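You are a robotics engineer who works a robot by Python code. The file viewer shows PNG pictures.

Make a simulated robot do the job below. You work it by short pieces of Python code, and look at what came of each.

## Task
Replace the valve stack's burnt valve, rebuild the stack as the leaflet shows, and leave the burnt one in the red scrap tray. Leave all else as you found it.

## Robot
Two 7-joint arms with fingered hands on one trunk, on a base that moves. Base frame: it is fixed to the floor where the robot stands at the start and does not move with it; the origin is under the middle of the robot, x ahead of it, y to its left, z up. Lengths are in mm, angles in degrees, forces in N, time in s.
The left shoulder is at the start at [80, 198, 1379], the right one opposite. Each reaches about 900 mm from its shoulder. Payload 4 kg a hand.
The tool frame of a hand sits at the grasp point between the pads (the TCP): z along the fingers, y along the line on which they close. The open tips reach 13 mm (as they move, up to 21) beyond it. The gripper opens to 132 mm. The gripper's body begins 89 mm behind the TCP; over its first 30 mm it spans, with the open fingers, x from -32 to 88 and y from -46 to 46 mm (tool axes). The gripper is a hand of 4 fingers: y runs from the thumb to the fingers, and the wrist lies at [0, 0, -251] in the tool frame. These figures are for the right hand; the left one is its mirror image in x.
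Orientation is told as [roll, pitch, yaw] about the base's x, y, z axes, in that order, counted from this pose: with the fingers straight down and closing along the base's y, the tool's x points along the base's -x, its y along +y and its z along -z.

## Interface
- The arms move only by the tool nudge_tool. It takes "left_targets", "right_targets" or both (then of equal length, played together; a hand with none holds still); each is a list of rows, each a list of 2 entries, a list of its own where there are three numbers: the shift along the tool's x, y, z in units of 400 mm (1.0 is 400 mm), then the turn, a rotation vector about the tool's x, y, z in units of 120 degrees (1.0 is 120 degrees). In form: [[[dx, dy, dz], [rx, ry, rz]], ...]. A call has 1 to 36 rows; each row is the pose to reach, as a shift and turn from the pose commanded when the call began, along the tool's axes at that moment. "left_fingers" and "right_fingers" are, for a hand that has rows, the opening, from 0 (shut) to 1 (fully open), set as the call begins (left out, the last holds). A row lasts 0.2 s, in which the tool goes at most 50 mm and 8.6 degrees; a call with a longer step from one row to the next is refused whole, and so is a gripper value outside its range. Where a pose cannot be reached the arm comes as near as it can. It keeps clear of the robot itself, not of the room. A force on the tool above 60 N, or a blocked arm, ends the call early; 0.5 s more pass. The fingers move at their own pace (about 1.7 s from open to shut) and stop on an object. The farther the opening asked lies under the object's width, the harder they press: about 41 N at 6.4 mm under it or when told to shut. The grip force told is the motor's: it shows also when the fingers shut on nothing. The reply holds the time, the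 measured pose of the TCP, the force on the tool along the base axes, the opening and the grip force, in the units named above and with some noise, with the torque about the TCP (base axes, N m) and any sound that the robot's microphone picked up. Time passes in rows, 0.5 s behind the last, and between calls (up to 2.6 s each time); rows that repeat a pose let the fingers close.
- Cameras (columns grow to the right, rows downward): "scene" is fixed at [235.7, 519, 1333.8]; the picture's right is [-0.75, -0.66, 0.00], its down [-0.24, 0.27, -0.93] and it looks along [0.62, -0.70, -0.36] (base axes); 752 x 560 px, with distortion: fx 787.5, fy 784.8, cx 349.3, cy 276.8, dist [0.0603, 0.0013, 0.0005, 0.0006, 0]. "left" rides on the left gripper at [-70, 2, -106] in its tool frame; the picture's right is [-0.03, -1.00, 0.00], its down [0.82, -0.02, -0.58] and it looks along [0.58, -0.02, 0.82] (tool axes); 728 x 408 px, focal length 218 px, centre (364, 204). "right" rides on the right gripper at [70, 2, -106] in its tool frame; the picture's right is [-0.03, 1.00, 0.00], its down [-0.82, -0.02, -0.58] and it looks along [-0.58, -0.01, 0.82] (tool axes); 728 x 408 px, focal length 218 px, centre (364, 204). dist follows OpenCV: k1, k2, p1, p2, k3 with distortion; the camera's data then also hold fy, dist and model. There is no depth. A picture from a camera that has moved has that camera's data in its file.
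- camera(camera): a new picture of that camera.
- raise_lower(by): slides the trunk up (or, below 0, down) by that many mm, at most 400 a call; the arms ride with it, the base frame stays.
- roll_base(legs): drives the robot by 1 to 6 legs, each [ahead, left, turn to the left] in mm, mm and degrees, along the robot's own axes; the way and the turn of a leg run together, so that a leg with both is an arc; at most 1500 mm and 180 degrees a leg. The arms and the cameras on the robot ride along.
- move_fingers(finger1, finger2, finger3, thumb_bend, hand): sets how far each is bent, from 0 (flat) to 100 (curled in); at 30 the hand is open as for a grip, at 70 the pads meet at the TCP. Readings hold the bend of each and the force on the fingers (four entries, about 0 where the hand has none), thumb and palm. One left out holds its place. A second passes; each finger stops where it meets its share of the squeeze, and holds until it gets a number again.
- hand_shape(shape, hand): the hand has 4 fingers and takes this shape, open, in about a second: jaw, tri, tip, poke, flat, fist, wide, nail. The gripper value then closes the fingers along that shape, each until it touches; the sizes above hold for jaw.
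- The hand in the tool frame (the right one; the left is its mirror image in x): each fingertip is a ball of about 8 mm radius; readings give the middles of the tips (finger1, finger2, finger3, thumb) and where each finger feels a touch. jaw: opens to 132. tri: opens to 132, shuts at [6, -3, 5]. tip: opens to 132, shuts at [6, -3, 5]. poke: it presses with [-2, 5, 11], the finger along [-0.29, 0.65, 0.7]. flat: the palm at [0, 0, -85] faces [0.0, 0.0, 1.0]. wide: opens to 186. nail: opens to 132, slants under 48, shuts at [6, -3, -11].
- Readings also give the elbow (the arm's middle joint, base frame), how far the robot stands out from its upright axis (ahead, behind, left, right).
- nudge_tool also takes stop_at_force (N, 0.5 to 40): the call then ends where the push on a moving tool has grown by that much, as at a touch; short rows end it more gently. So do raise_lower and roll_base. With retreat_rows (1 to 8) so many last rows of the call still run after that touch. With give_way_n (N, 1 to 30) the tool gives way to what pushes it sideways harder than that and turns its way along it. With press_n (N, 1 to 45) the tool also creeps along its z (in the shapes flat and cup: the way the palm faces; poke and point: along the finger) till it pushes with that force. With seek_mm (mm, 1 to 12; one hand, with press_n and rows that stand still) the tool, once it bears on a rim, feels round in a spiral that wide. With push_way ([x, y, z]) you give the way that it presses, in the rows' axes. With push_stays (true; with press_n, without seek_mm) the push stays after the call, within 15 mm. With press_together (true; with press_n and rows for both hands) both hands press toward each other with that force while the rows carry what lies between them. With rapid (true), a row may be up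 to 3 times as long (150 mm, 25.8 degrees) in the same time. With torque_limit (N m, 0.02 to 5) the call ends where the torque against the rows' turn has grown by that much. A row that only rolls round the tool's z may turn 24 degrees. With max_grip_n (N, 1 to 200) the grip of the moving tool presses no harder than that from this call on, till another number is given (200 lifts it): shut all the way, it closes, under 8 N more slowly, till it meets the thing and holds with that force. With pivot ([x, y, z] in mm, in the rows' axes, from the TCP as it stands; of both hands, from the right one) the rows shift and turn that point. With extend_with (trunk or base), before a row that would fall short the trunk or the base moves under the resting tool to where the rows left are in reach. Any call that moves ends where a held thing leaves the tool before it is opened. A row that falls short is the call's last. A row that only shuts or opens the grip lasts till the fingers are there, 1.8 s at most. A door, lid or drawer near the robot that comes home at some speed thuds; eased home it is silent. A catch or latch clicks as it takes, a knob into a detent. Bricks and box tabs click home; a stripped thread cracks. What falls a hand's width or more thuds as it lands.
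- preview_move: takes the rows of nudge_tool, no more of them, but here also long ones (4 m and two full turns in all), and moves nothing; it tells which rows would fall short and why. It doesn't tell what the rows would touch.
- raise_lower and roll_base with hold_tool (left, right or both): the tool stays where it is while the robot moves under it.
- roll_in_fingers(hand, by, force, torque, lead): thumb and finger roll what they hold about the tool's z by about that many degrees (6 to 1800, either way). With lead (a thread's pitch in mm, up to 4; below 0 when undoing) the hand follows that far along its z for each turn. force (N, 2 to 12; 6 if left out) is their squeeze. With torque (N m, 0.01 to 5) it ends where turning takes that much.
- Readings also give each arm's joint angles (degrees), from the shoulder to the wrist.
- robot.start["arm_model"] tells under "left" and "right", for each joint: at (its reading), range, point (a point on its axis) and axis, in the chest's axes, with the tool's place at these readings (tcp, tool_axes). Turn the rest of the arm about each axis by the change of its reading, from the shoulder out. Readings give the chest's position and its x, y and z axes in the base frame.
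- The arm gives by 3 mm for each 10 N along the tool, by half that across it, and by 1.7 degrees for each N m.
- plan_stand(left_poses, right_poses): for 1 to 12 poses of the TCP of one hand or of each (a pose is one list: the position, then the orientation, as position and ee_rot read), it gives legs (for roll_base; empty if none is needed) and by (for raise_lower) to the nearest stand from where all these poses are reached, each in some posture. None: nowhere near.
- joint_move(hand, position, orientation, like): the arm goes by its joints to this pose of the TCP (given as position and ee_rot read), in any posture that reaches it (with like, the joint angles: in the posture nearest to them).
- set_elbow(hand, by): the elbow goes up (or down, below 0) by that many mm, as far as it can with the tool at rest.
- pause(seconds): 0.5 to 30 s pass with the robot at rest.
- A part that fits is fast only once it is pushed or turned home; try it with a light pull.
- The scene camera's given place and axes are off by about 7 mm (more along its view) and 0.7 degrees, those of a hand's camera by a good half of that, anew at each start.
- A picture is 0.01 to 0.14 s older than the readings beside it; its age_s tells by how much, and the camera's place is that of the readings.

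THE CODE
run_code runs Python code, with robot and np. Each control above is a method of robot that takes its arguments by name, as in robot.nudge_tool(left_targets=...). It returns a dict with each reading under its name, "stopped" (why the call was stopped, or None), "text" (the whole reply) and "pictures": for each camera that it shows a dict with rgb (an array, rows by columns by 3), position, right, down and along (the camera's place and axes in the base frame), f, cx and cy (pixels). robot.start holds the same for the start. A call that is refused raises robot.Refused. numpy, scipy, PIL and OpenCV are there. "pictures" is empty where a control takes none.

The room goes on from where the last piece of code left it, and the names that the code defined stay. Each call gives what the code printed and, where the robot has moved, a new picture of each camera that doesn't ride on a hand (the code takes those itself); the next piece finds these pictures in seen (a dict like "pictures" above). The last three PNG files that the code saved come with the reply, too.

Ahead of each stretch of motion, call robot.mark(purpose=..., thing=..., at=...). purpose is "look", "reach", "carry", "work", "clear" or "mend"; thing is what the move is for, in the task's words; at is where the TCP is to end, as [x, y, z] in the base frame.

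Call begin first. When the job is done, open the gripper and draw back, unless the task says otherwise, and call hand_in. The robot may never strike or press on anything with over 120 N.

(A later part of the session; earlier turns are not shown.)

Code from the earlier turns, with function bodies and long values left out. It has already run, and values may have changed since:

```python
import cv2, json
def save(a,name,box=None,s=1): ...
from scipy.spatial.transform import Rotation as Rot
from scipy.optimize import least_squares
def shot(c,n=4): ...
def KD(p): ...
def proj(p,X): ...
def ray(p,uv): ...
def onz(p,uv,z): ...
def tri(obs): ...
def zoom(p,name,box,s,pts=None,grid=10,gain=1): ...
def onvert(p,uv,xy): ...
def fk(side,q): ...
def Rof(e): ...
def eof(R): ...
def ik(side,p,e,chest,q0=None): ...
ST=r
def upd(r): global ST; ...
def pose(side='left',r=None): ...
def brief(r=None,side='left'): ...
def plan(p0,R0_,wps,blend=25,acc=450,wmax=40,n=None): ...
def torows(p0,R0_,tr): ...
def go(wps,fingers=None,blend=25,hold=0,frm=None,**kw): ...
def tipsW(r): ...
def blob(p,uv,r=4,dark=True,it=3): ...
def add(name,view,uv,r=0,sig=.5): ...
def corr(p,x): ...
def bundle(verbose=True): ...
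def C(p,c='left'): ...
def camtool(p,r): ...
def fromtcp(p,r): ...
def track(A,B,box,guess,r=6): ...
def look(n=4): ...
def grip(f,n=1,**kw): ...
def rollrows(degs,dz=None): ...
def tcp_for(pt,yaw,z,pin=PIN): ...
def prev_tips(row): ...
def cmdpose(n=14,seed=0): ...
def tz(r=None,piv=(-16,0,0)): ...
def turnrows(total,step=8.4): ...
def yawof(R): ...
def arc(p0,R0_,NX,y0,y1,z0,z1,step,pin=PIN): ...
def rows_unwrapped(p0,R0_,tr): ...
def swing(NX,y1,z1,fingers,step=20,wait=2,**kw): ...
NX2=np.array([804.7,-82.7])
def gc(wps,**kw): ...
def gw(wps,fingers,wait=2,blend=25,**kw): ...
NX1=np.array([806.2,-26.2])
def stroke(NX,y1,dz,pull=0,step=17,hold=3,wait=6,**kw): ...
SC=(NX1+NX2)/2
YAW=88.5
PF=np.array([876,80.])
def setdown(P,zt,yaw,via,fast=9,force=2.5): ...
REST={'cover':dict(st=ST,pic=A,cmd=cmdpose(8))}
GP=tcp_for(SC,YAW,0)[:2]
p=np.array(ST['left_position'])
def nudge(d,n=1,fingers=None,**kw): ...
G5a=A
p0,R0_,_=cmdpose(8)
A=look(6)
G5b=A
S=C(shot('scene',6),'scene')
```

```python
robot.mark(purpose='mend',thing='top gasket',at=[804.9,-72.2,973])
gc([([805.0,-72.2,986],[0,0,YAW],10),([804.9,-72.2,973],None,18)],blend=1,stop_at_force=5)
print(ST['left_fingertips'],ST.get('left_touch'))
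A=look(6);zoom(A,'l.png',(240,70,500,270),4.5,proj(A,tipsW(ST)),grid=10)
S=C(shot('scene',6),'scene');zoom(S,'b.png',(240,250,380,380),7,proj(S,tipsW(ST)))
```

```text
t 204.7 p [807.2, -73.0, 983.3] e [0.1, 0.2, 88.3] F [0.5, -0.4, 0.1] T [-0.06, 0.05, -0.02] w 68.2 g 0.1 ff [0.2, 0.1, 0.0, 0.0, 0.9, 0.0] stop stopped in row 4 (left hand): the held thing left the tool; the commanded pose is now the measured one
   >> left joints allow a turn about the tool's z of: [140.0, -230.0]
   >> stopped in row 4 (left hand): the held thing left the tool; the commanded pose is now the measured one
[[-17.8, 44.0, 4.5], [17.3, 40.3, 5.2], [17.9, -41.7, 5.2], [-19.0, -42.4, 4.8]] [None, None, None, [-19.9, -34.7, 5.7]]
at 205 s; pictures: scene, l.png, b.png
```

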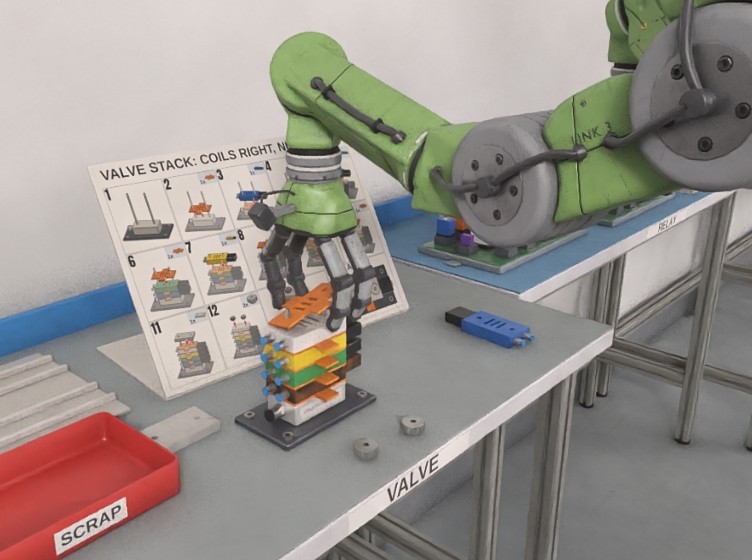

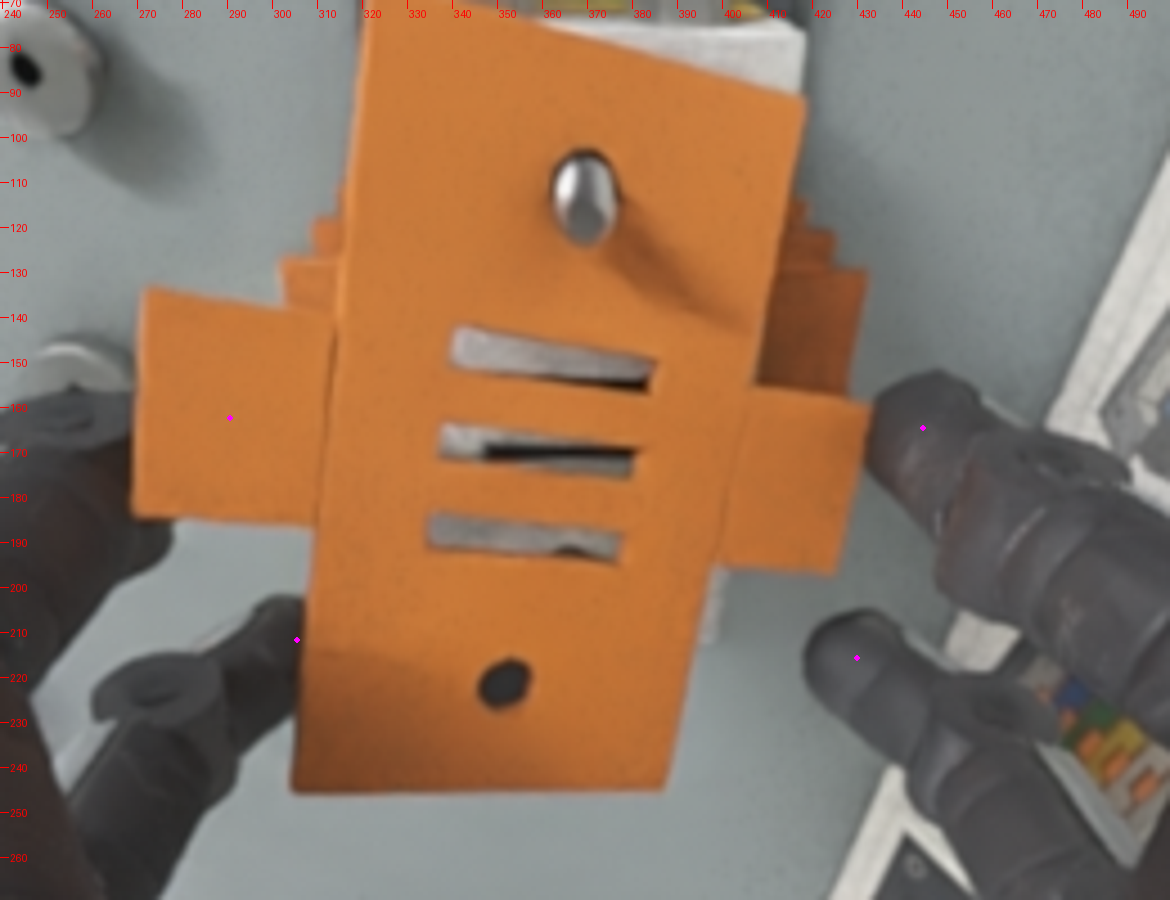

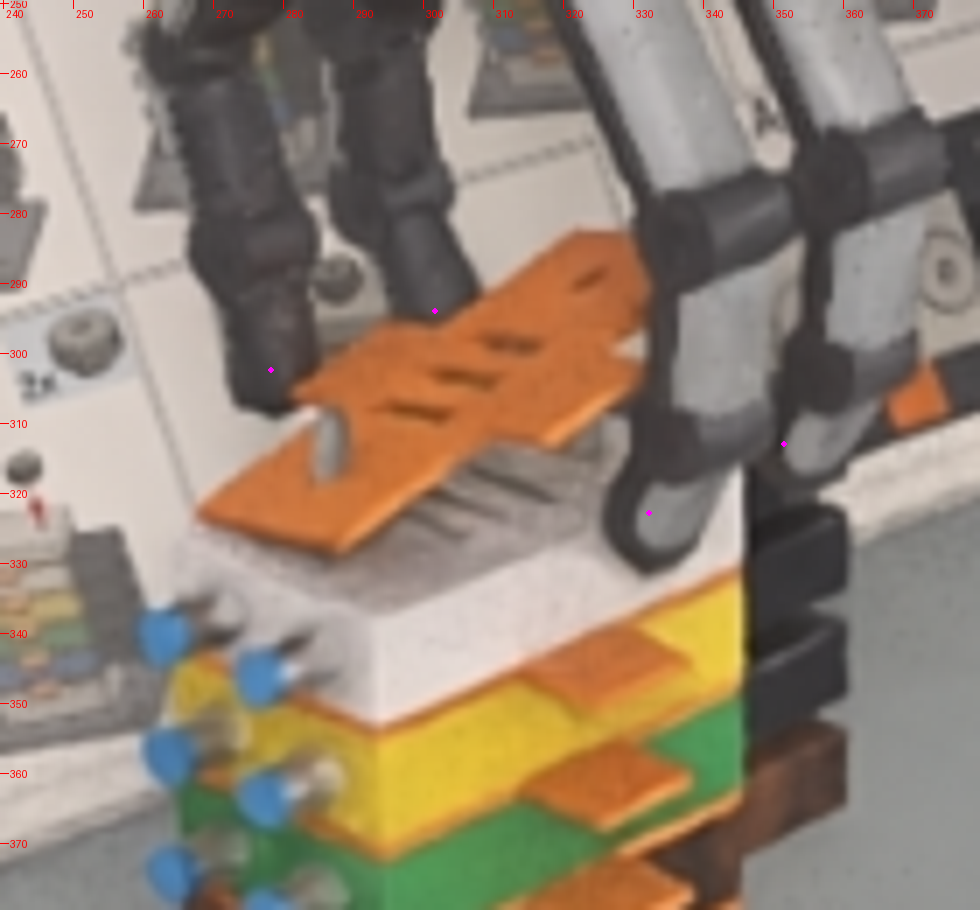

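```python
# local frame: x = base x (back +), y = base y (left +)
GM={'h1':(0,28),'h2':(0,-28),'tFL':(-42,11),'tFR':(-42,-11),'tBL':(42,11),'tBR':(42,-11),'cFL':(-24,42),'cFR':(-24,-42),'cBL':(24,42),'cBR':(24,-42)}
def fitpose(obs,x0,M=GM):
    def f(x):
        R=Rot.from_euler('xyz',x[3:],degrees=True).as_matrix()
        return np.concatenate([proj(p,x[:3]+R@np.r_[M[k],0][:3])[0]-uv for p,k,uv in obs])
    s=least_squares(f,x0,loss='soft_l1');return s.x,np.round(s.fun.reshape(-1,2),1)
obs=[(A,'h1',(369.5,111)),(A,'h2',(351.5,221)),(A,'tFL',(272,133)),(A,'tFR',(268.7,184)),(A,'tBL',(433,159.5)),(A,'tBR',(425,196.5)),(A,'cBL',(418.5,91.5)),(A,'cFR',(304.3,245.5)),(A,'cBR',(387,245)),
 (S,'cFL',(288,327.3)),(S,'cBL',(267.5,322.7)),(S,'tFL',(318,312.3)),(S,'tBL',(281,305.5)),(S,'cBR',(321.5,282.5)),(S,'h2',(324,289.5))]
x,res=fitpose(obs,[803,-54,985,-15,10,-8]);print(x,res.T)
Rg=Rot.from_euler('xyz',x[3:],degrees=True).as_matrix()
for k in GM: print(k,x[:3]+Rg@np.r_[GM[k],0])
print(tipsW(ST))
print('rod tips',onvert(S,(286.7,307.7),NX1),onvert(S,(322.4,293.7),NX2))
print('valve top',onvert(S,(293,337.5),[782.2,-11.9]))
```

```text
[802.8 -52.3 991.2 -21.3  14.7 -15.1] [[-0.7  0.7 -0.5  0.4  0.3 -0.5 -0.5 -0.1  0.4 -1.1 -0.7 -1.1 -0.5  0.9 -0.1]
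 [ 0.5  0.5  0.2 -0.5 -0.4  0.3  0.2 -0.2 -0.1 -0.1 -0.3  0.3  0.2 -0.5  0.4]]
h1 [807.1 -26.5 981.3]
h2 [ 798.5  -78.2 1001. ]
tFL [765.3 -31.6 998. ]
tFR [ 761.9  -51.9 1005.7]
tBL [843.7 -52.8 976.6]
tBR [840.3 -73.1 984.4]
cFL [786.9  -7.5 982.5]
cFR [ 773.9  -85.1 1012. ]
cBL [831.7 -19.6 970.3]
cBR [818.8 -97.2 999.8]
[[763.7 -53.9 978.8]
 [766.4 -89.1 978.2]
 [848.3 -92.1 978.1]
 [850.1 -55.3 978.4]]
rod tips [806.  -26.4 993.6] [805.  -82.4 993.3]
valve top [782.3 -11.8 970.2]
at 205 s; pictures: none, as the robot has not moved
```

```python
grip(104/132,3)
A=look(6);zoom(A,'l.png',(240,60,500,270),4.5,proj(A,tipsW(ST)),grid=10)
S=C(shot('scene',8),'scene');zoom(S,'b.png',(240,250,380,380),7,proj(S,tipsW(ST)))
```

```text
t 206.9 p [804.5, -73.2, 988.1] e [0.1, 0.2, 88.3] F [-0.1, 0.1, -0.3] T [-0.01, -0.01, 0.02] w 102.9 g 0.1 ff [0.0, 0.0, 0.0, 0.0, 0.1, 0.0] stop None
   >> left joints allow a turn about the tool's z of: [140.0, -230.0]
[[-18.3, 60.4, 5.4], [18.6, 58.9, 6.1], [17.3, -58.9, 5.9], [-19.5, -60.7, 6.0]]
at 207 s; pictures: scene, l.png, b.png
```

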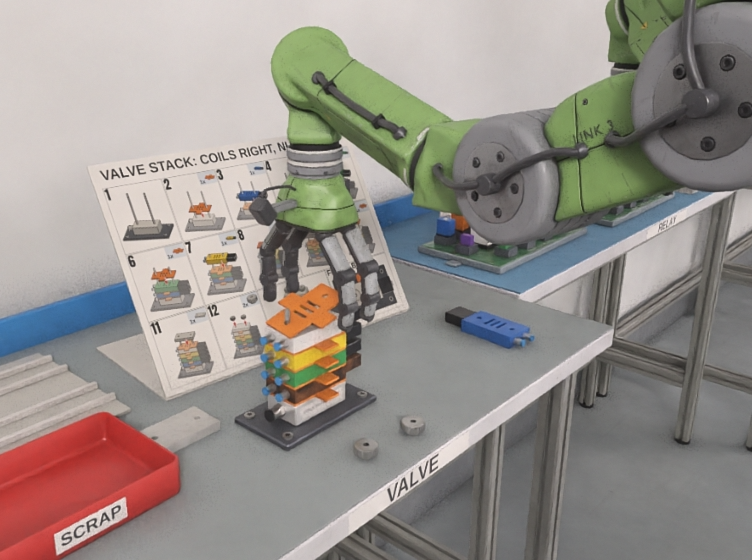

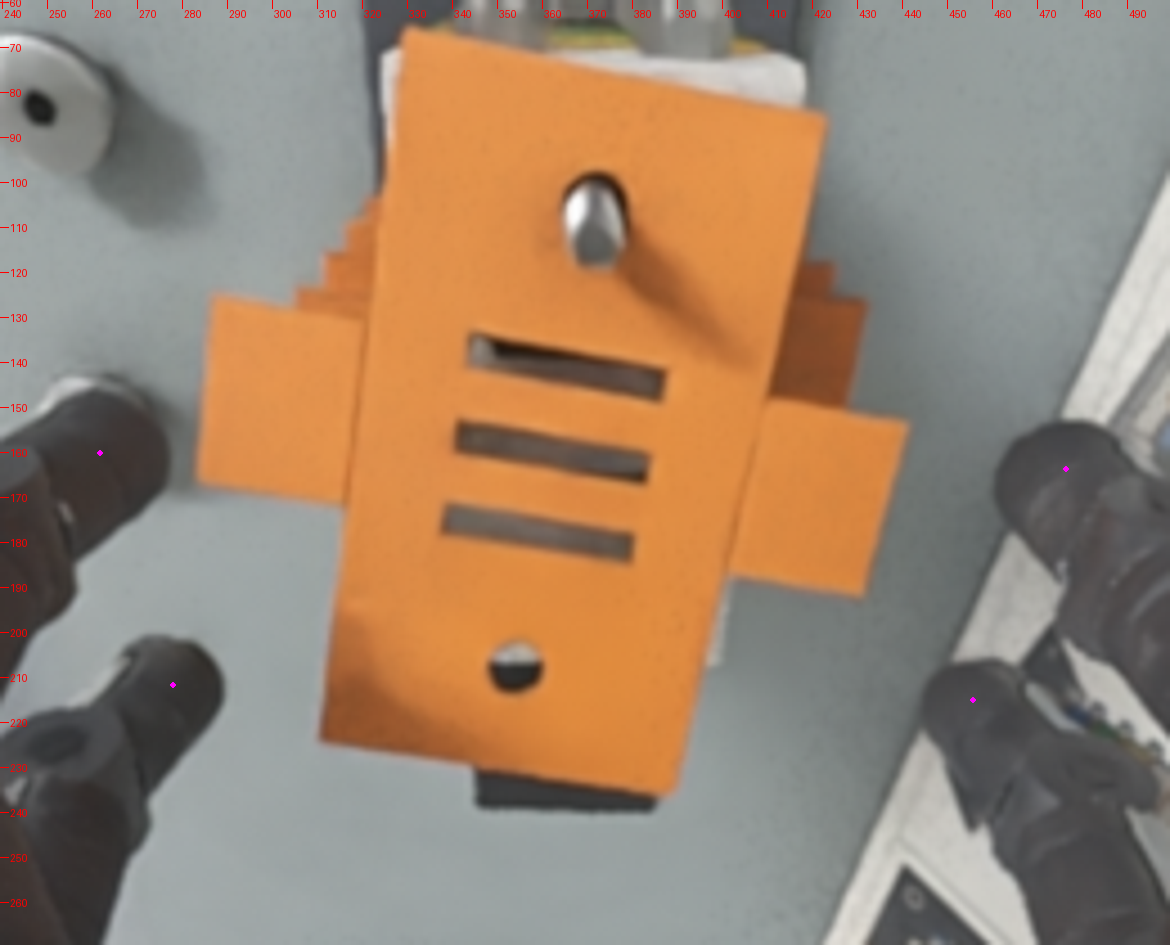

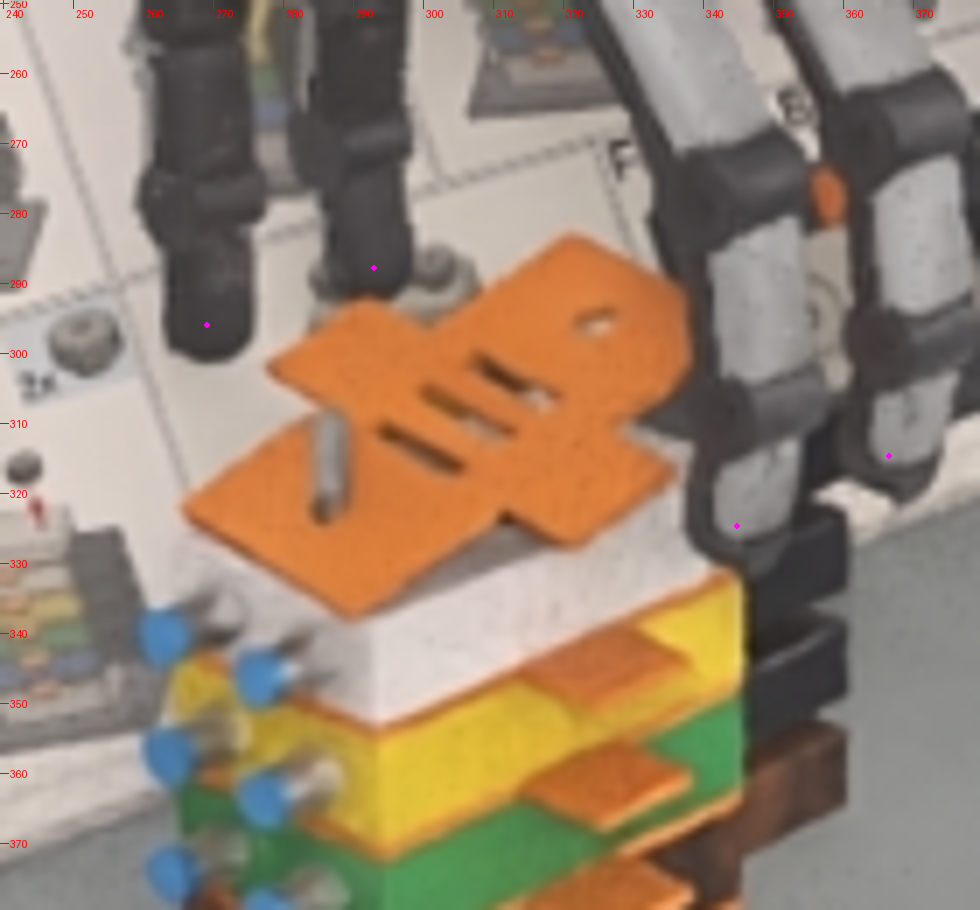

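```python
obs=[(A,'h2',(354,207.5)),(A,'tFL',(286.5,124.7)),(A,'tFR',(282.8,166.7)),(A,'tBL',(441.5,153.2)),(A,'tBR',(431.5,192.3)),(A,'cBL',(423.5,85)),(A,'cFR',(310.3,224.3)),(A,'cBR',(389.5,236.7)),(A,'cFL',(329.3,65.7)),
 (S,'cFL',(290,337)),(S,'cBL',(265.3,322.2)),(S,'tFL',(321,327.3)),(S,'tFR',(336.5,316)),(S,'tBL',(277.3,301.7)),(S,'tBR',(291.5,291.8)),(S,'cBR',(321.3,282.5)),(S,'h2',(324.7,295.5))]
x,res=fitpose(obs,[803,-54,985,-15,0,-8]);print(x,res.T)
xa,res=fitpose([o for o in obs if o[0] is A],x);print(xa,res.T)
Rg=Rot.from_euler('xyz',x[3:],degrees=True).as_matrix();cg=x[:3].copy()
for k in GM: print(k,x[:3]+Rg@np.r_[GM[k],0])
Rt=Rg@Rof([0,0,90]); pt=cg-Rt@np.array([-18,0,3.8]);print(pt,eof(Rt))
p0,R0_,_=cmdpose(8);print(p0)
tr=plan(p0,R0_,[(pt,Rt,30)],wmax=20);print(len(tr),robot.preview_move(left_targets=torows(p0,R0_,tr))['text'])
```

```text
[801.3 -51.9 985.3 -20.1  -1.3 -10.1] [[ 0.3 -0.   0.4 -0.  -0.1  0.1 -0.2  0.3 -0.3 -0.6 -0.3  0.1 -0.1  0.2  0.8  0.3  0.3]
 [ 1.  -0.1  0.1  0.  -0.3 -0.   0.3 -0.1 -0.4  0.6 -0.1  0.2  0.3  0.2 -0.1 -0.1 -0. ]]
[801.2 -51.9 985.1 -20.2  -1.8 -10. ] [[ 0.1  0.2  0.5 -0.1 -0.2 -0.  -0.3  0.1 -0.3]
 [ 0.8 -0.1 -0.1  0.1 -0.2 -0.  -0.  -0.  -0.2]]
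h1 [806.1 -26.  975.6]
h2 [796.5 -77.7 994.9]
tFL [761.9 -34.4 980.5]
tFR [758.1 -54.7 988.1]
tBL [844.6 -49.1 982.4]
tBR [840.8 -69.4 990. ]
cFL [784.9  -8.9 970.2]
cFR [770.5 -86.4 999.2]
cBL [832.2 -17.3 971.3]
cBR [ 817.7  -94.8 1000.3]
[798.4 -67.2 995. ] [-1.4 20.1 79.4]
[805.8 -72.9 986.2]
6 every row is in reach
left fingertips at the last pose, as now bent (base frame): [[742.0, -42.0, 983.0], [737.0, -75.0, 994.0], [853.0, -96.0, 997.0], [860.0, -62.0, 984.0]]
at 207 s; pictures: scene
```

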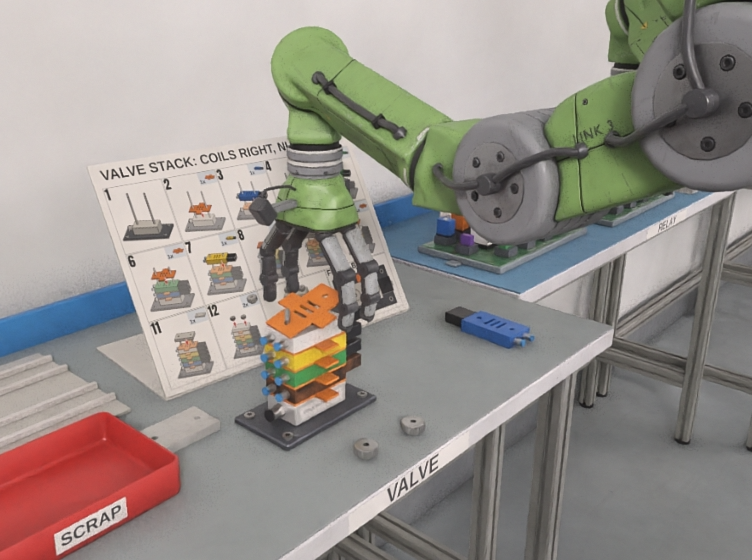

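```python
def intool(x,r):
    t,R=pose('left',r);Rg=Rot.from_euler('xyz',x[3:],degrees=True).as_matrix()
    c=R.T@(x[:3]-t);e=Rot.from_matrix((R@Rof([0,0,90]).T).T@Rg).as_euler('xyz',degrees=True)
    return c,e
robot.mark(purpose='mend',thing='top gasket',at=list(pt))
pt=cg-Rt@np.array([-15.5,0,3.6])
tr=plan(p0,R0_,[(pt,Rt,30)],wmax=18)
upd(robot.nudge_tool(left_targets=torows(p0,R0_,tr),left_fingers=96/132));brief();print(ST['left_fingertips'])
A=look(6)
pts=[x[:3]+Rg@np.r_[GM[k],0] for k in GM]
zoom(A,'l.png',(240,60,500,270),4.5,proj(A,pts),grid=10)
S=C(shot('scene',8),'scene');zoom(S,'b.png',(240,250,380,380),7,proj(S,tipsW(ST)))
print(intool(x,ST))
```

```text
t 209.6 p [799.7, -65.0, 991.4] e [-1.2, 20.3, 79.5] F [0.1, 0.2, -0.5] T [-0.04, 0.01, 0.0] w 94.6 g 0.0 ff [0.0, 0.0, 0.1, 0.0, 0.0, 0.1] stop None
   >> left joints allow a turn about the tool's z of: [120.0, -240.0]
[[-18.2, 55.8, 5.0], [18.2, 55.3, 5.1], [18.0, -56.0, 5.1], [-19.2, -56.2, 5.4]]
(array([-14.5,   0.8,   1.2]), array([ 0.2, -0.2, -0.1]))
at 210 s; pictures: scene, l.png, b.png
```

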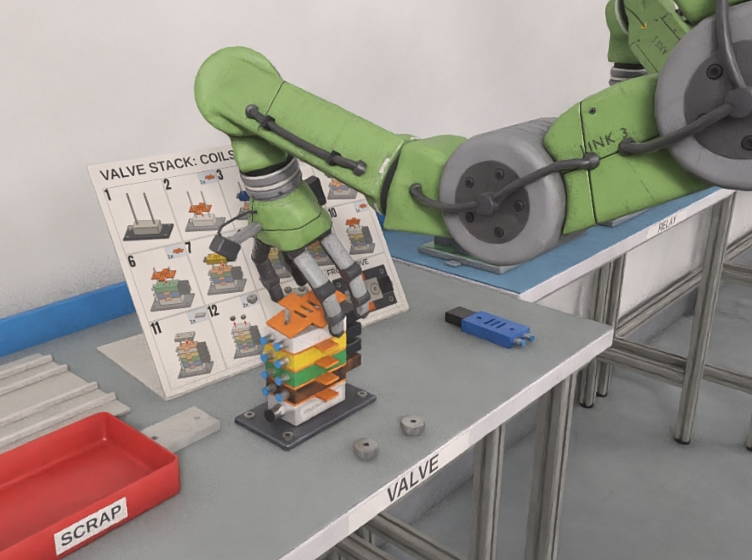

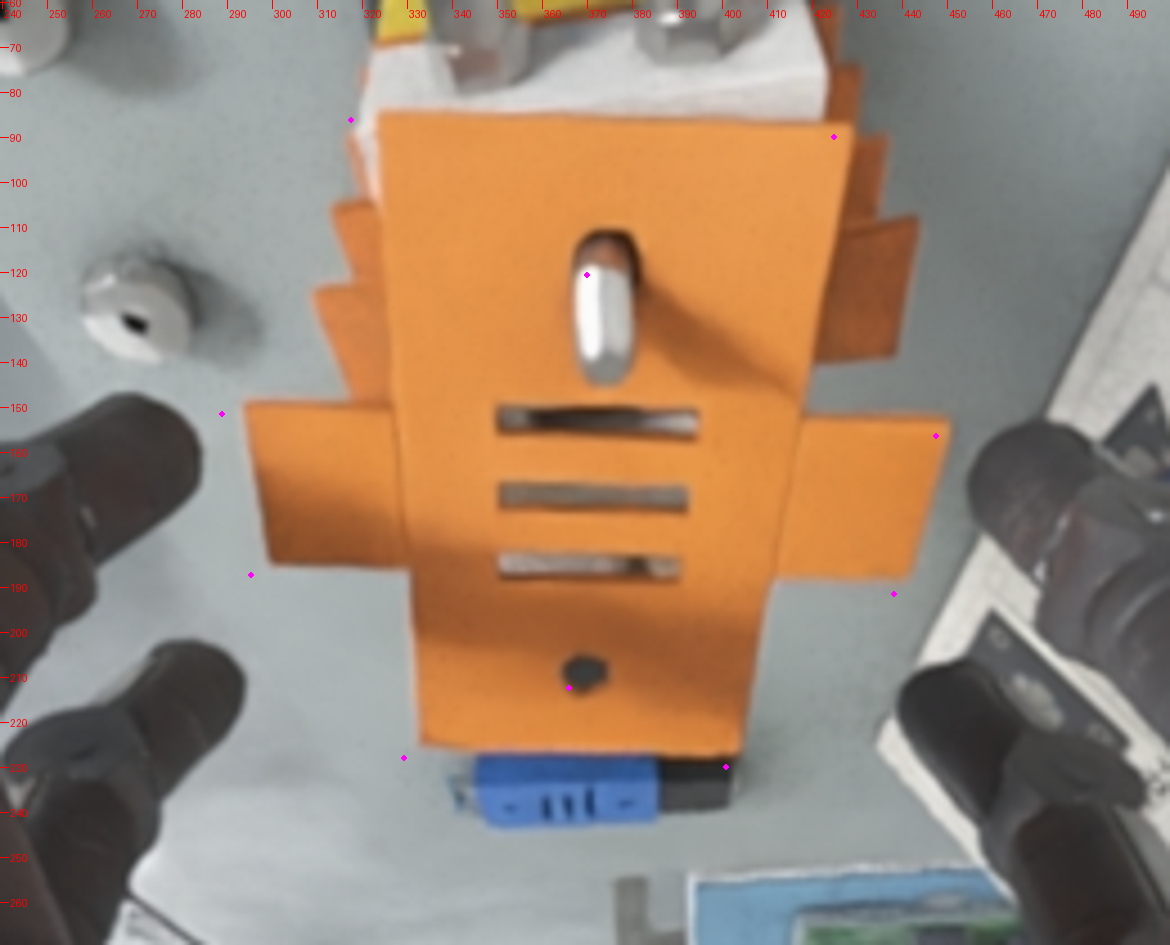

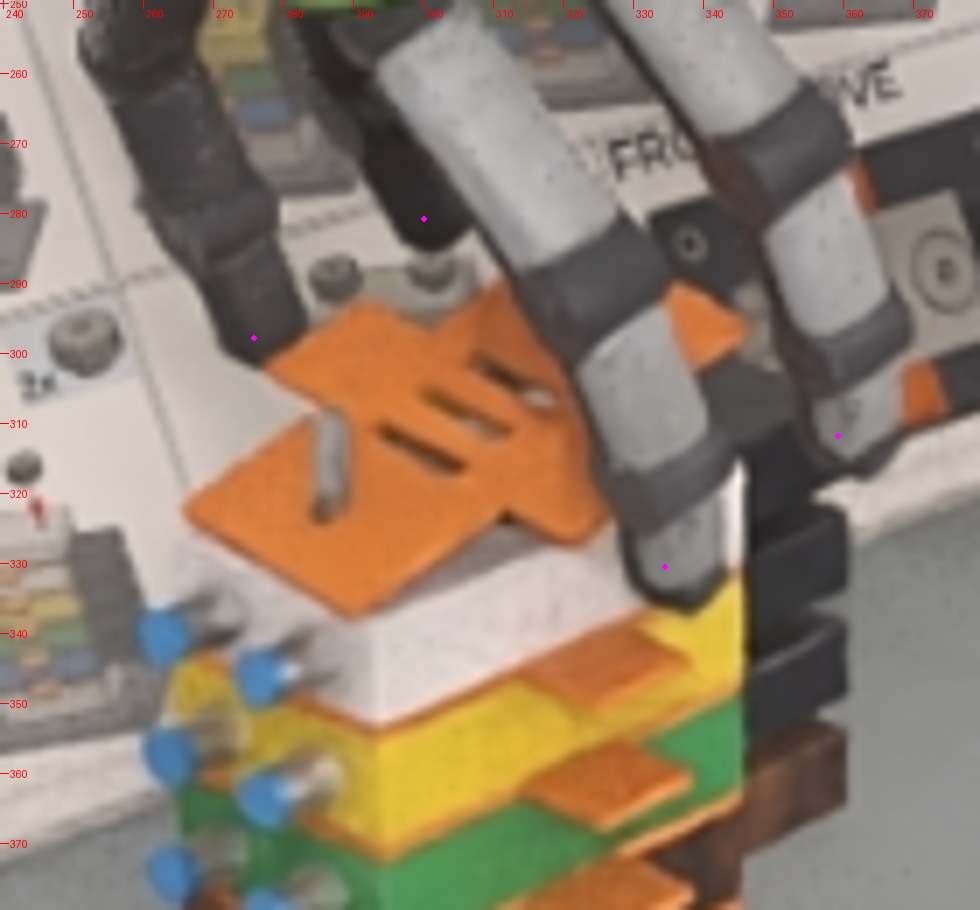

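```python
from scipy.ndimage import map_coordinates, gaussian_filter
def segs_poly(pts,z=0,closed=True):
    P=[np.r_[p,z] if len(p)==2 else np.array(p,float) for p in pts]
    return [(P[i],P[(i+1)%len(P)]) for i in range(len(P) if closed else len(P)-1)]
def segs_circ(c,r,z=0,n=10):
    a=np.arange(n)*2*np.pi/n;k=r/np.cos(np.pi/n)
    return segs_poly([(c[0]+k*np.cos(t),c[1]+k*np.sin(t)) for t in a],z)
GSEG=segs_poly([(-24,42),(24,42),(24,11),(42,11),(42,-11),(24,-11),(24,-42),(-24,-42),(-24,-11),(-42,-11),(-42,11),(-24,11)])
def xf(x,P): return np.atleast_2d(P)@Rot.from_euler('xyz',x[3:6],degrees=True).as_matrix().T+x[:3]
def edgefit(p,segs,x0,radii=(5,3,2,1.5),free=(0,1,2,3,4,5),step=1.5,prior=None,minc=4):
    lab=cv2.cvtColor((p['rgb']/255).astype(np.float32),cv2.COLOR_RGB2Lab)
    P=[];D=[]
    for a,b in segs:
        L=np.linalg.norm(b-a);n=max(1,int((L-2)/step))
        for t in (np.linspace(1.2,L-1.2,n) if n>1 else [L/2]): P.append(a+(b-a)*t/L);D.append((b-a)/L)
    P=np.array(P);D=np.array(D);x=np.array(x0,float);free=list(free)
    for r in radii:
        u=proj(p,xf(x,P));t=proj(p,xf(x,P+D*.5))-u;t/=np.linalg.norm(t,axis=1)[:,None];n=np.c_[-t[:,1],t[:,0]]
        s=np.arange(-r-.75,r+.76,.125);Q=u[:,None]+n[:,None]*s[None,:,None]
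        I=np.stack([map_coordinates(lab[...,c],[Q[...,1],Q[...,0]],order=3 if c==0 else 1,mode='nearest') for c in range(3)],-1)
        G=np.linalg.norm(I[:,12:]-I[:,:-12],axis=2);G=gaussian_filter(G,(0,2),mode='nearest');ss=s[6:-6]
        j=(G*np.exp(-.5*(ss/(r*1.5))**2)).argmax(1);g=G[np.arange(len(j)),j]
        ok=(j>0)&(j<len(ss)-1)&(g>minc)&(u[:,0]>2)&(u[:,1]>2);E=u+n*ss[j][:,None]
        def f(y):
            z=x.copy();z[free]=y;e=((proj(p,xf(z,P[ok]))-E[ok])*n[ok]).sum(1)
            return e if prior is None else np.r_[e,(z-np.array(x0))/np.array(prior)]
        so=least_squares(f,x[free],loss='cauchy',f_scale=max(.35,r/6));x[free]=so.x
    return x,dict(n=int(ok.sum()),N=len(P),med=float(np.median(np.abs(so.fun)))),proj(p,xf(x,P))[::2]
xg,res=fitpose([(A,'tFL',(294,148.7)),(A,'tFR',(299,185)),(A,'tBL',(451,152.7)),(A,'tBR',(442,188.2)),(A,'cBL',(429.5,87.2)),(A,'cFL',(323.3,84.3)),(A,'cFR',(333,225)),(A,'cBR',(404.3,228))],x)
print(intool(xg,ST))
xg,info,pp=edgefit(A,GSEG,xg);print(xg,intool(xg,ST),info)
zoom(A,'l.png',(240,60,500,270),4.5,pp,grid=10)
for nm,Q in [('G5a',G5a),('G5b',G5b)]:
    t,R=pose('left',Q['st']);c=t+R@np.array([-17.5,0,3]);y,info,_=edgefit(Q,GSEG,np.r_[c,0 if nm=='G5a' else -15,0,-1.5]);print(nm,y,intool(y,Q['st']),info)
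```

```text
(array([-15.4,  -1.6,   2.9]), array([-0.2,  0.2,  0. ]))
[803.7 -51.9 983.5 -20.6  -0.8 -10.2] (array([-15.5,  -1.5,   2.7]), array([-0.3,  0.4,  0. ])) {'n': 202, 'N': 202, 'med': 0.1433025021804769}
G5a [806.6 -53.1 972.1  -0.4  -0.9  -1.4] (array([-17.6,  -0.7,   2. ]), array([-0.2, -1. ,  0.2])) {'n': 193, 'N': 202, 'med': 0.15366557134986364}
G5b [806.8 -53.1 986.5 -15.4  -1.3  -0.7] (array([-18.4,  -0.1,   1.4]), array([-15.2,  -1.4,   0.9])) {'n': 201, 'N': 202, 'med': 0.12676983967634872}
at 210 s; pictures: l.png
```

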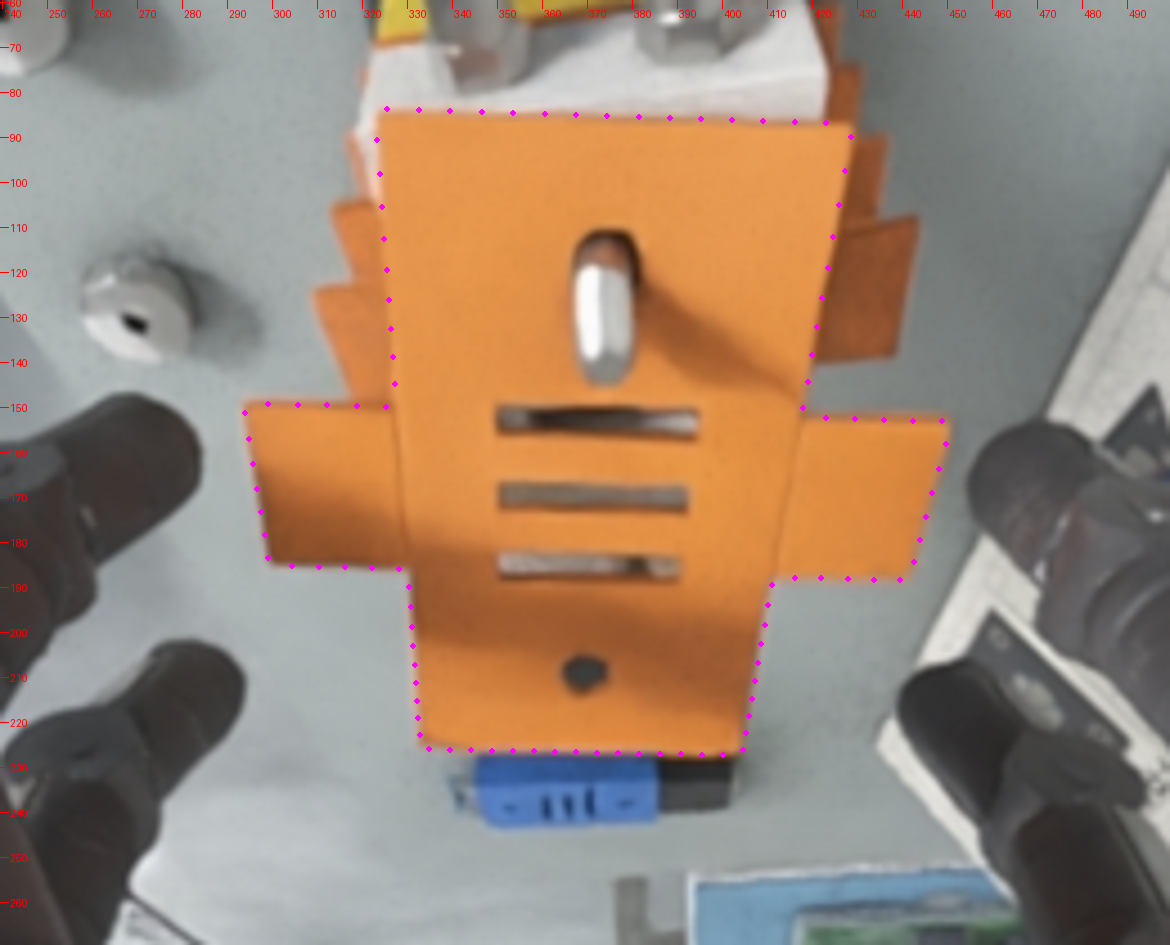

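```python
def tnudge(d,n=1,fingers=None,rot=(0,0,0),**kw):
    row=[list(np.array(d,float)/400),list(np.array(rot,float)/120)]
    a={} if fingers is None else {'left_fingers':fingers}
    r=upd(robot.nudge_tool(left_targets=[row]*n,**a,**kw));brief(r);print(r['left_fingertips'],r.get('left_touch'));return r
def gfit(A,c=(-15.5,0,3.5),e=(0,0,0),show='l.png',radii=(6,3,2,1.5)):
    t,R=pose('left',A['st']);Rg=R@Rof([0,0,90]).T@Rot.from_euler('xyz',e,degrees=True).as_matrix()
    y,info,pp=edgefit(A,GSEG,np.r_[t+R@np.array(c),Rot.from_matrix(Rg).as_euler('xyz',degrees=True)],radii)
    c,e=intool(y,A['st']);print('gasket in tool',c,e,'base',y,info)
    if show: zoom(A,show,(240,60,500,270),4.5,pp,grid=10)
    return y,c,e
tnudge([0,-1.3,-1.0],9,0,max_grip_n=7)
A=look(6);y,c,e=gfit(A)
S=C(shot('scene',6),'scene');zoom(S,'b.png',(240,250,380,380),7)
```

```text
t 211.8 p [800.4, -65.9, 995.9] e [-1.2, 20.3, 79.5] F [-0.4, 0.0, 0.2] T [-0.01, -0.01, -0.03] w 67.5 g 6.6 ff [2.2, 2.3, 2.2, 0.1, 2.5, 0.0] stop None
   >> left joints allow a turn about the tool's z of: [120.0, -240.0]
[[-17.8, 49.1, 4.3], [19.1, 29.7, 4.5], [18.0, -30.3, 5.8], [-18.6, -48.8, 5.0]] [[-18.8, 41.6, 5.0], [18.0, 24.0, 5.6], [18.5, -24.4, 5.6], [-18.1, -42.3, 4.9]]
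gasket in tool [-15.9  -0.2   4.1] [-0.2  0.7  0.8] base [803.2 -52.7 986.5 -20.5  -0.2  -9.6] {'n': 200, 'N': 202, 'med': 0.24051854777950138}
at 212 s; pictures: scene, l.png, b.png
```

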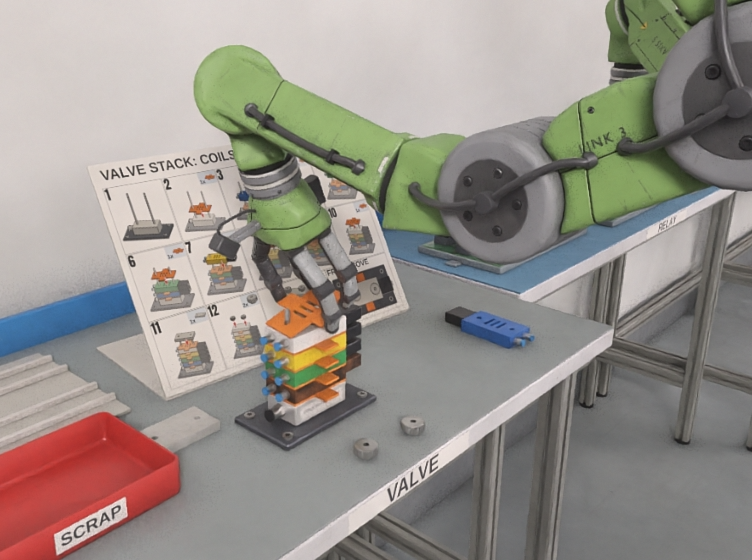

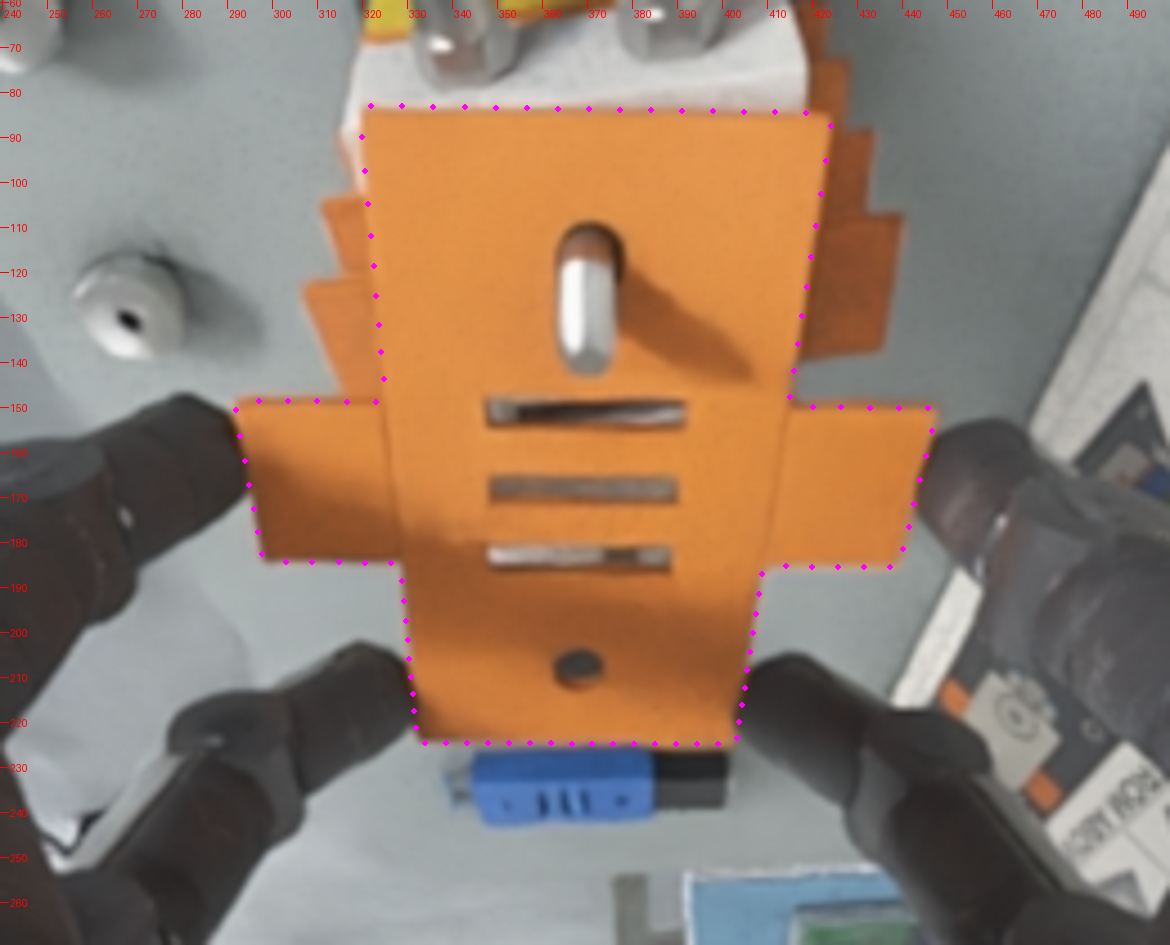

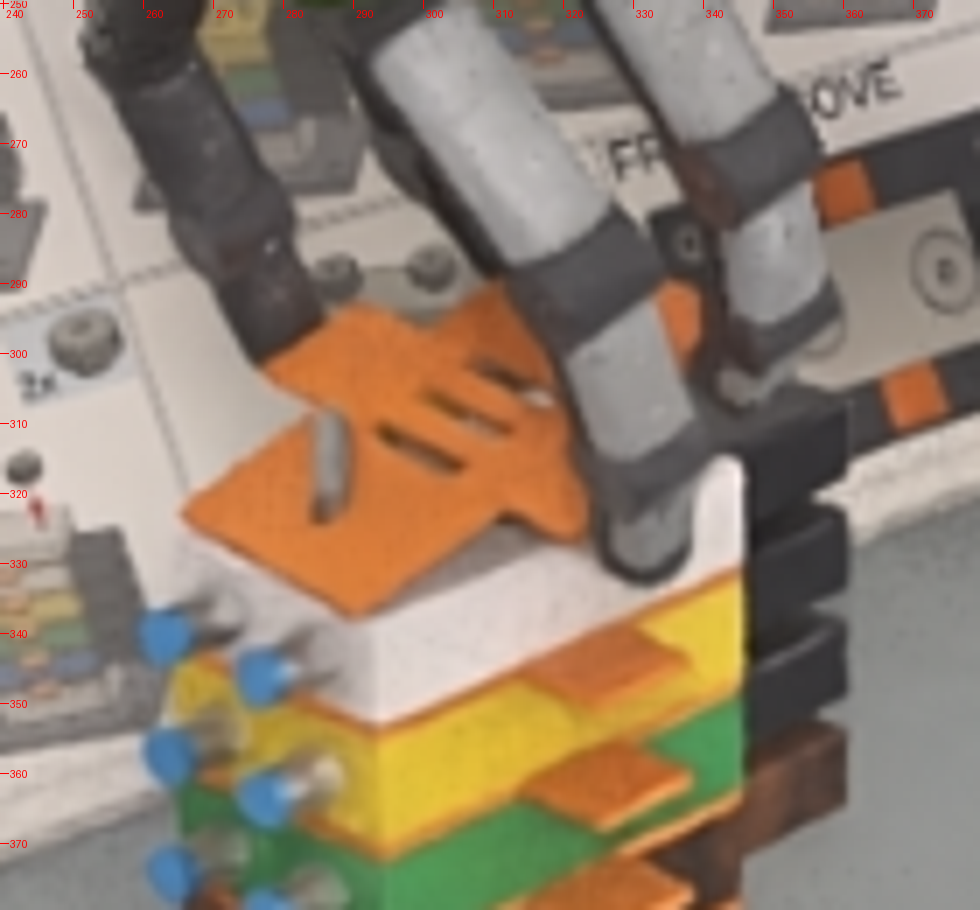

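```python
grip(0,2,max_grip_n=14);print(ST.get('left_touch'))
p0,R0_,_=cmdpose(8)
h=np.array([-43.9,0.2,5.2]);hw=p0+R0_@h
rv=Rot.from_matrix(Rof([0,0,80])@R0_.T).as_rotvec()
tr=[]
for f in np.linspace(0,1,9)[1:]:
    R=Rot.from_rotvec(rv*0.35*f).as_matrix()@R0_;tr.append((hw+[0,0,24*f]-R@h,R))
robot.mark(purpose='carry',thing='top gasket',at=[PF[0],PF[1]-16,871])
upd(robot.nudge_tool(left_targets=torows(p0,R0_,tr),stop_at_force=6));brief();print(ST.get('left_touch'))
A=look(6);y,c,e=gfit(A)
S=C(shot('scene',6),'scene');zoom(S,'b.png',(240,250,380,380),7)
```

```text
t 212.3 p [800.5, -66.0, 995.8] e [-1.2, 20.3, 79.5] F [-0.3, -0.1, 0.0] T [0.0, 0.02, 0.0] w 65.7 g 14.1 ff [12.0, 12.6, 11.6, 0.0, 13.3, 0.0] stop None
   >> left joints allow a turn about the tool's z of: [120.0, -240.0]
[[-17.2, 48.7, 4.4], [17.5, 28.7, 5.4], [17.6, -29.0, 4.9], [-19.2, -46.3, 5.2]]
[[-19.1, 42.1, 6.0], [18.1, 24.2, 5.0], [18.2, -24.1, 5.3], [-18.1, -42.8, 4.7]]
t 214.3 p [799.0, -67.4, 1013.3] e [-0.7, 13.2, 79.7] F [0.2, 0.7, -0.8] T [0.0, 0.04, 0.02] w 65.7 g 13.8 ff [12.3, 12.8, 11.7, 0.0, 13.4, 0.1] stop None
   >> left joints allow a turn about the tool's z of: [120.0, -240.0]
[[-19.0, 41.8, 5.4], [18.4, 24.1, 5.4], [19.1, -24.1, 4.9], [-18.1, -43.2, 5.2]]
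gasket in tool [-15.9   0.    3.8] [-0.3  0.5  1.1] base [ 801.6  -53.  1006.   -13.5    0.    -9.2] {'n': 178, 'N': 202, 'med': 0.13139916543875607}
at 214 s; pictures: scene, l.png, b.png
```

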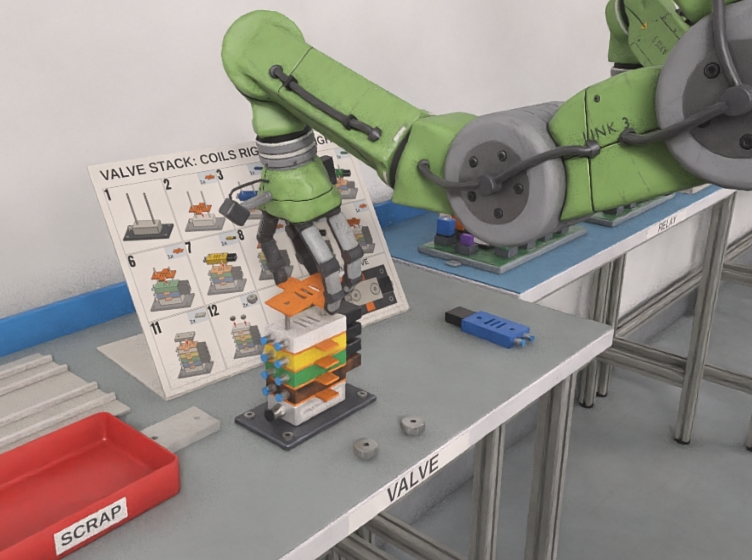

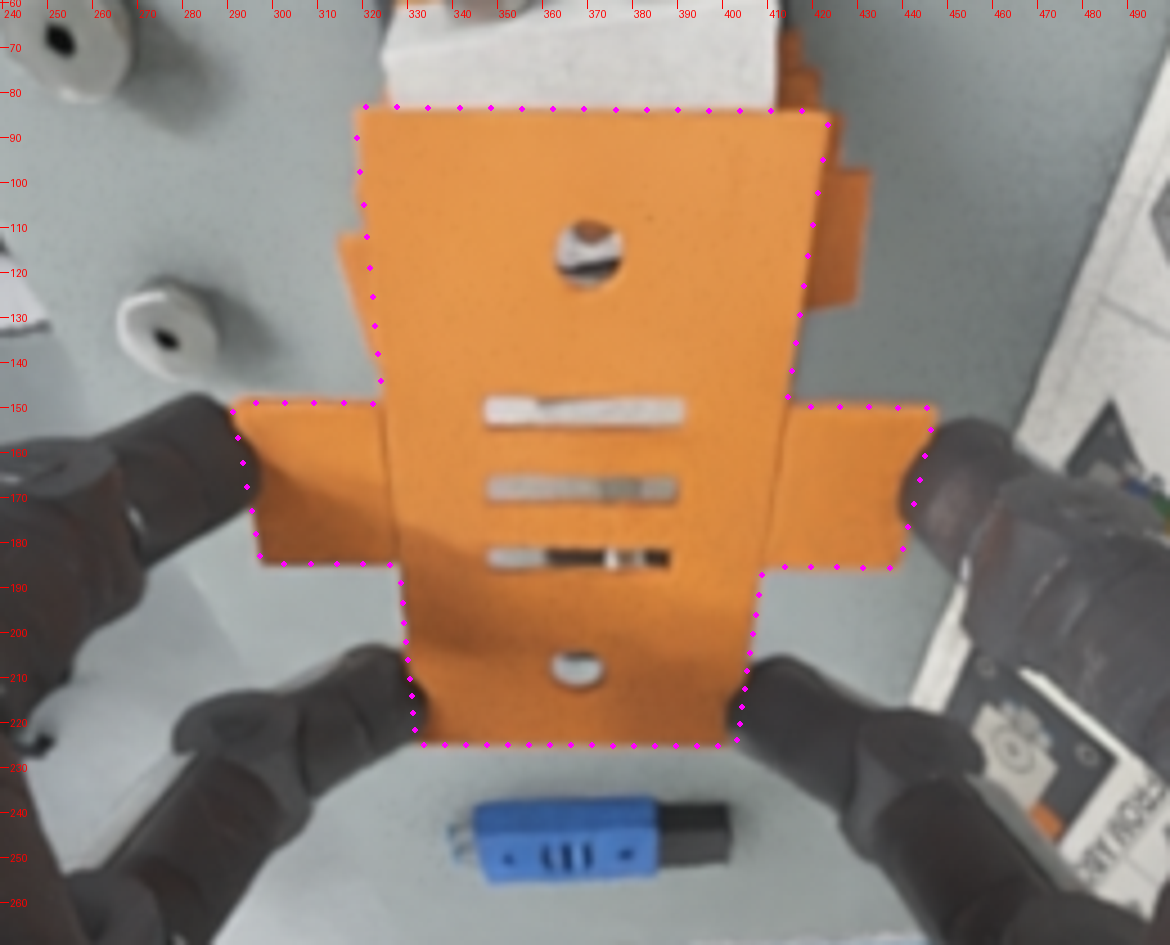

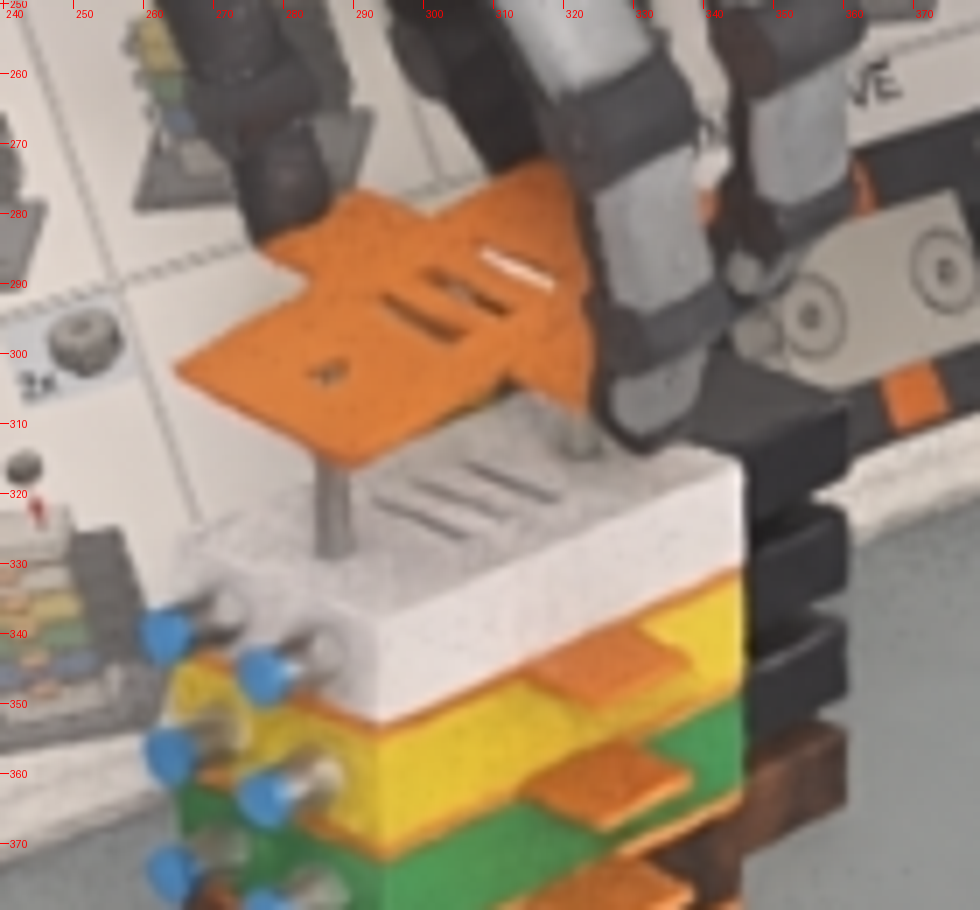

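```python
GPIN=np.array([-16.,0,0])
PG5=np.array([879,63.]);t=tcp_for(PG5,YAW,0,GPIN)
p=np.array(ST['left_position'])
gc([(p+[0,0,10],None,60),([t[0],t[1],1018],[0,0,YAW],150),([t[0],t[1],881],None,160)],blend=[5,30])
A=look(4);y,c,e=gfit(A,show='m.png')
gc([([t[0],t[1],865],[0,0,YAW],12)],stop_at_force=2)
print(ST.get('left_touch'))
A=look(4);y,c,e=gfit(A);REST['G5']=dict(st=ST,pic=A,cmd=cmdpose(8),c=c,e=e);print(REST['G5']['cmd'][0])
S=C(shot('scene',6),'scene');zoom(S,'b.png',(120,350,280,470),7)
```

```text
t 217.0 p [879.2, 46.8, 881.2] e [0.2, -0.1, 88.5] F [-0.4, 0.1, -0.2] T [0.03, -0.01, -0.04] w 65.3 g 14.1 ff [12.2, 12.7, 11.6, 0.0, 13.3, 0.0] stop None
   >> left joints allow a turn about the tool's z of: [140.0, -210.0]
gasket in tool [-16.    0.    3.6] [-0.5  0.   1.1] base [879.6  62.8 877.7  -0.4   0.2  -0.4] {'n': 184, 'N': 202, 'med': 0.12938821608482348}
t 219.0 p [879.0, 46.9, 869.4] e [0.2, 0.0, 88.5] F [0.8, 0.1, 1.1] T [0.03, -0.04, -0.04] w 65.4 g 14.1 ff [12.4, 12.9, 11.7, 0.1, 13.6, 0.0] stop stopped in row 7 (left hand): the force on the tool changed by as much as was asked; the commanded pose now lies on the row's line, as far along as the tool got
   >> left joints allow a turn about the tool's z of: [140.0, -210.0]
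   >> stopped in row 7 (left hand): the force on the tool changed by as much as was asked; the commanded pose now lies on the row's line, as far along as the tool got
[[-19.9, 43.1, 4.9], [17.3, 24.1, 5.2], [19.1, -23.7, 4.6], [-19.3, -40.6, 5.1]]
gasket in tool [-15.9   0.1   3.5] [-0.5 -0.1  1.2] base [879.3  62.8 865.9  -0.5   0.1  -0.3] {'n': 183, 'N': 202, 'med': 0.13473289695340313}
[878.1  47.3 871.3]
at 219 s; pictures: scene, m.png, l.png, b.png
```

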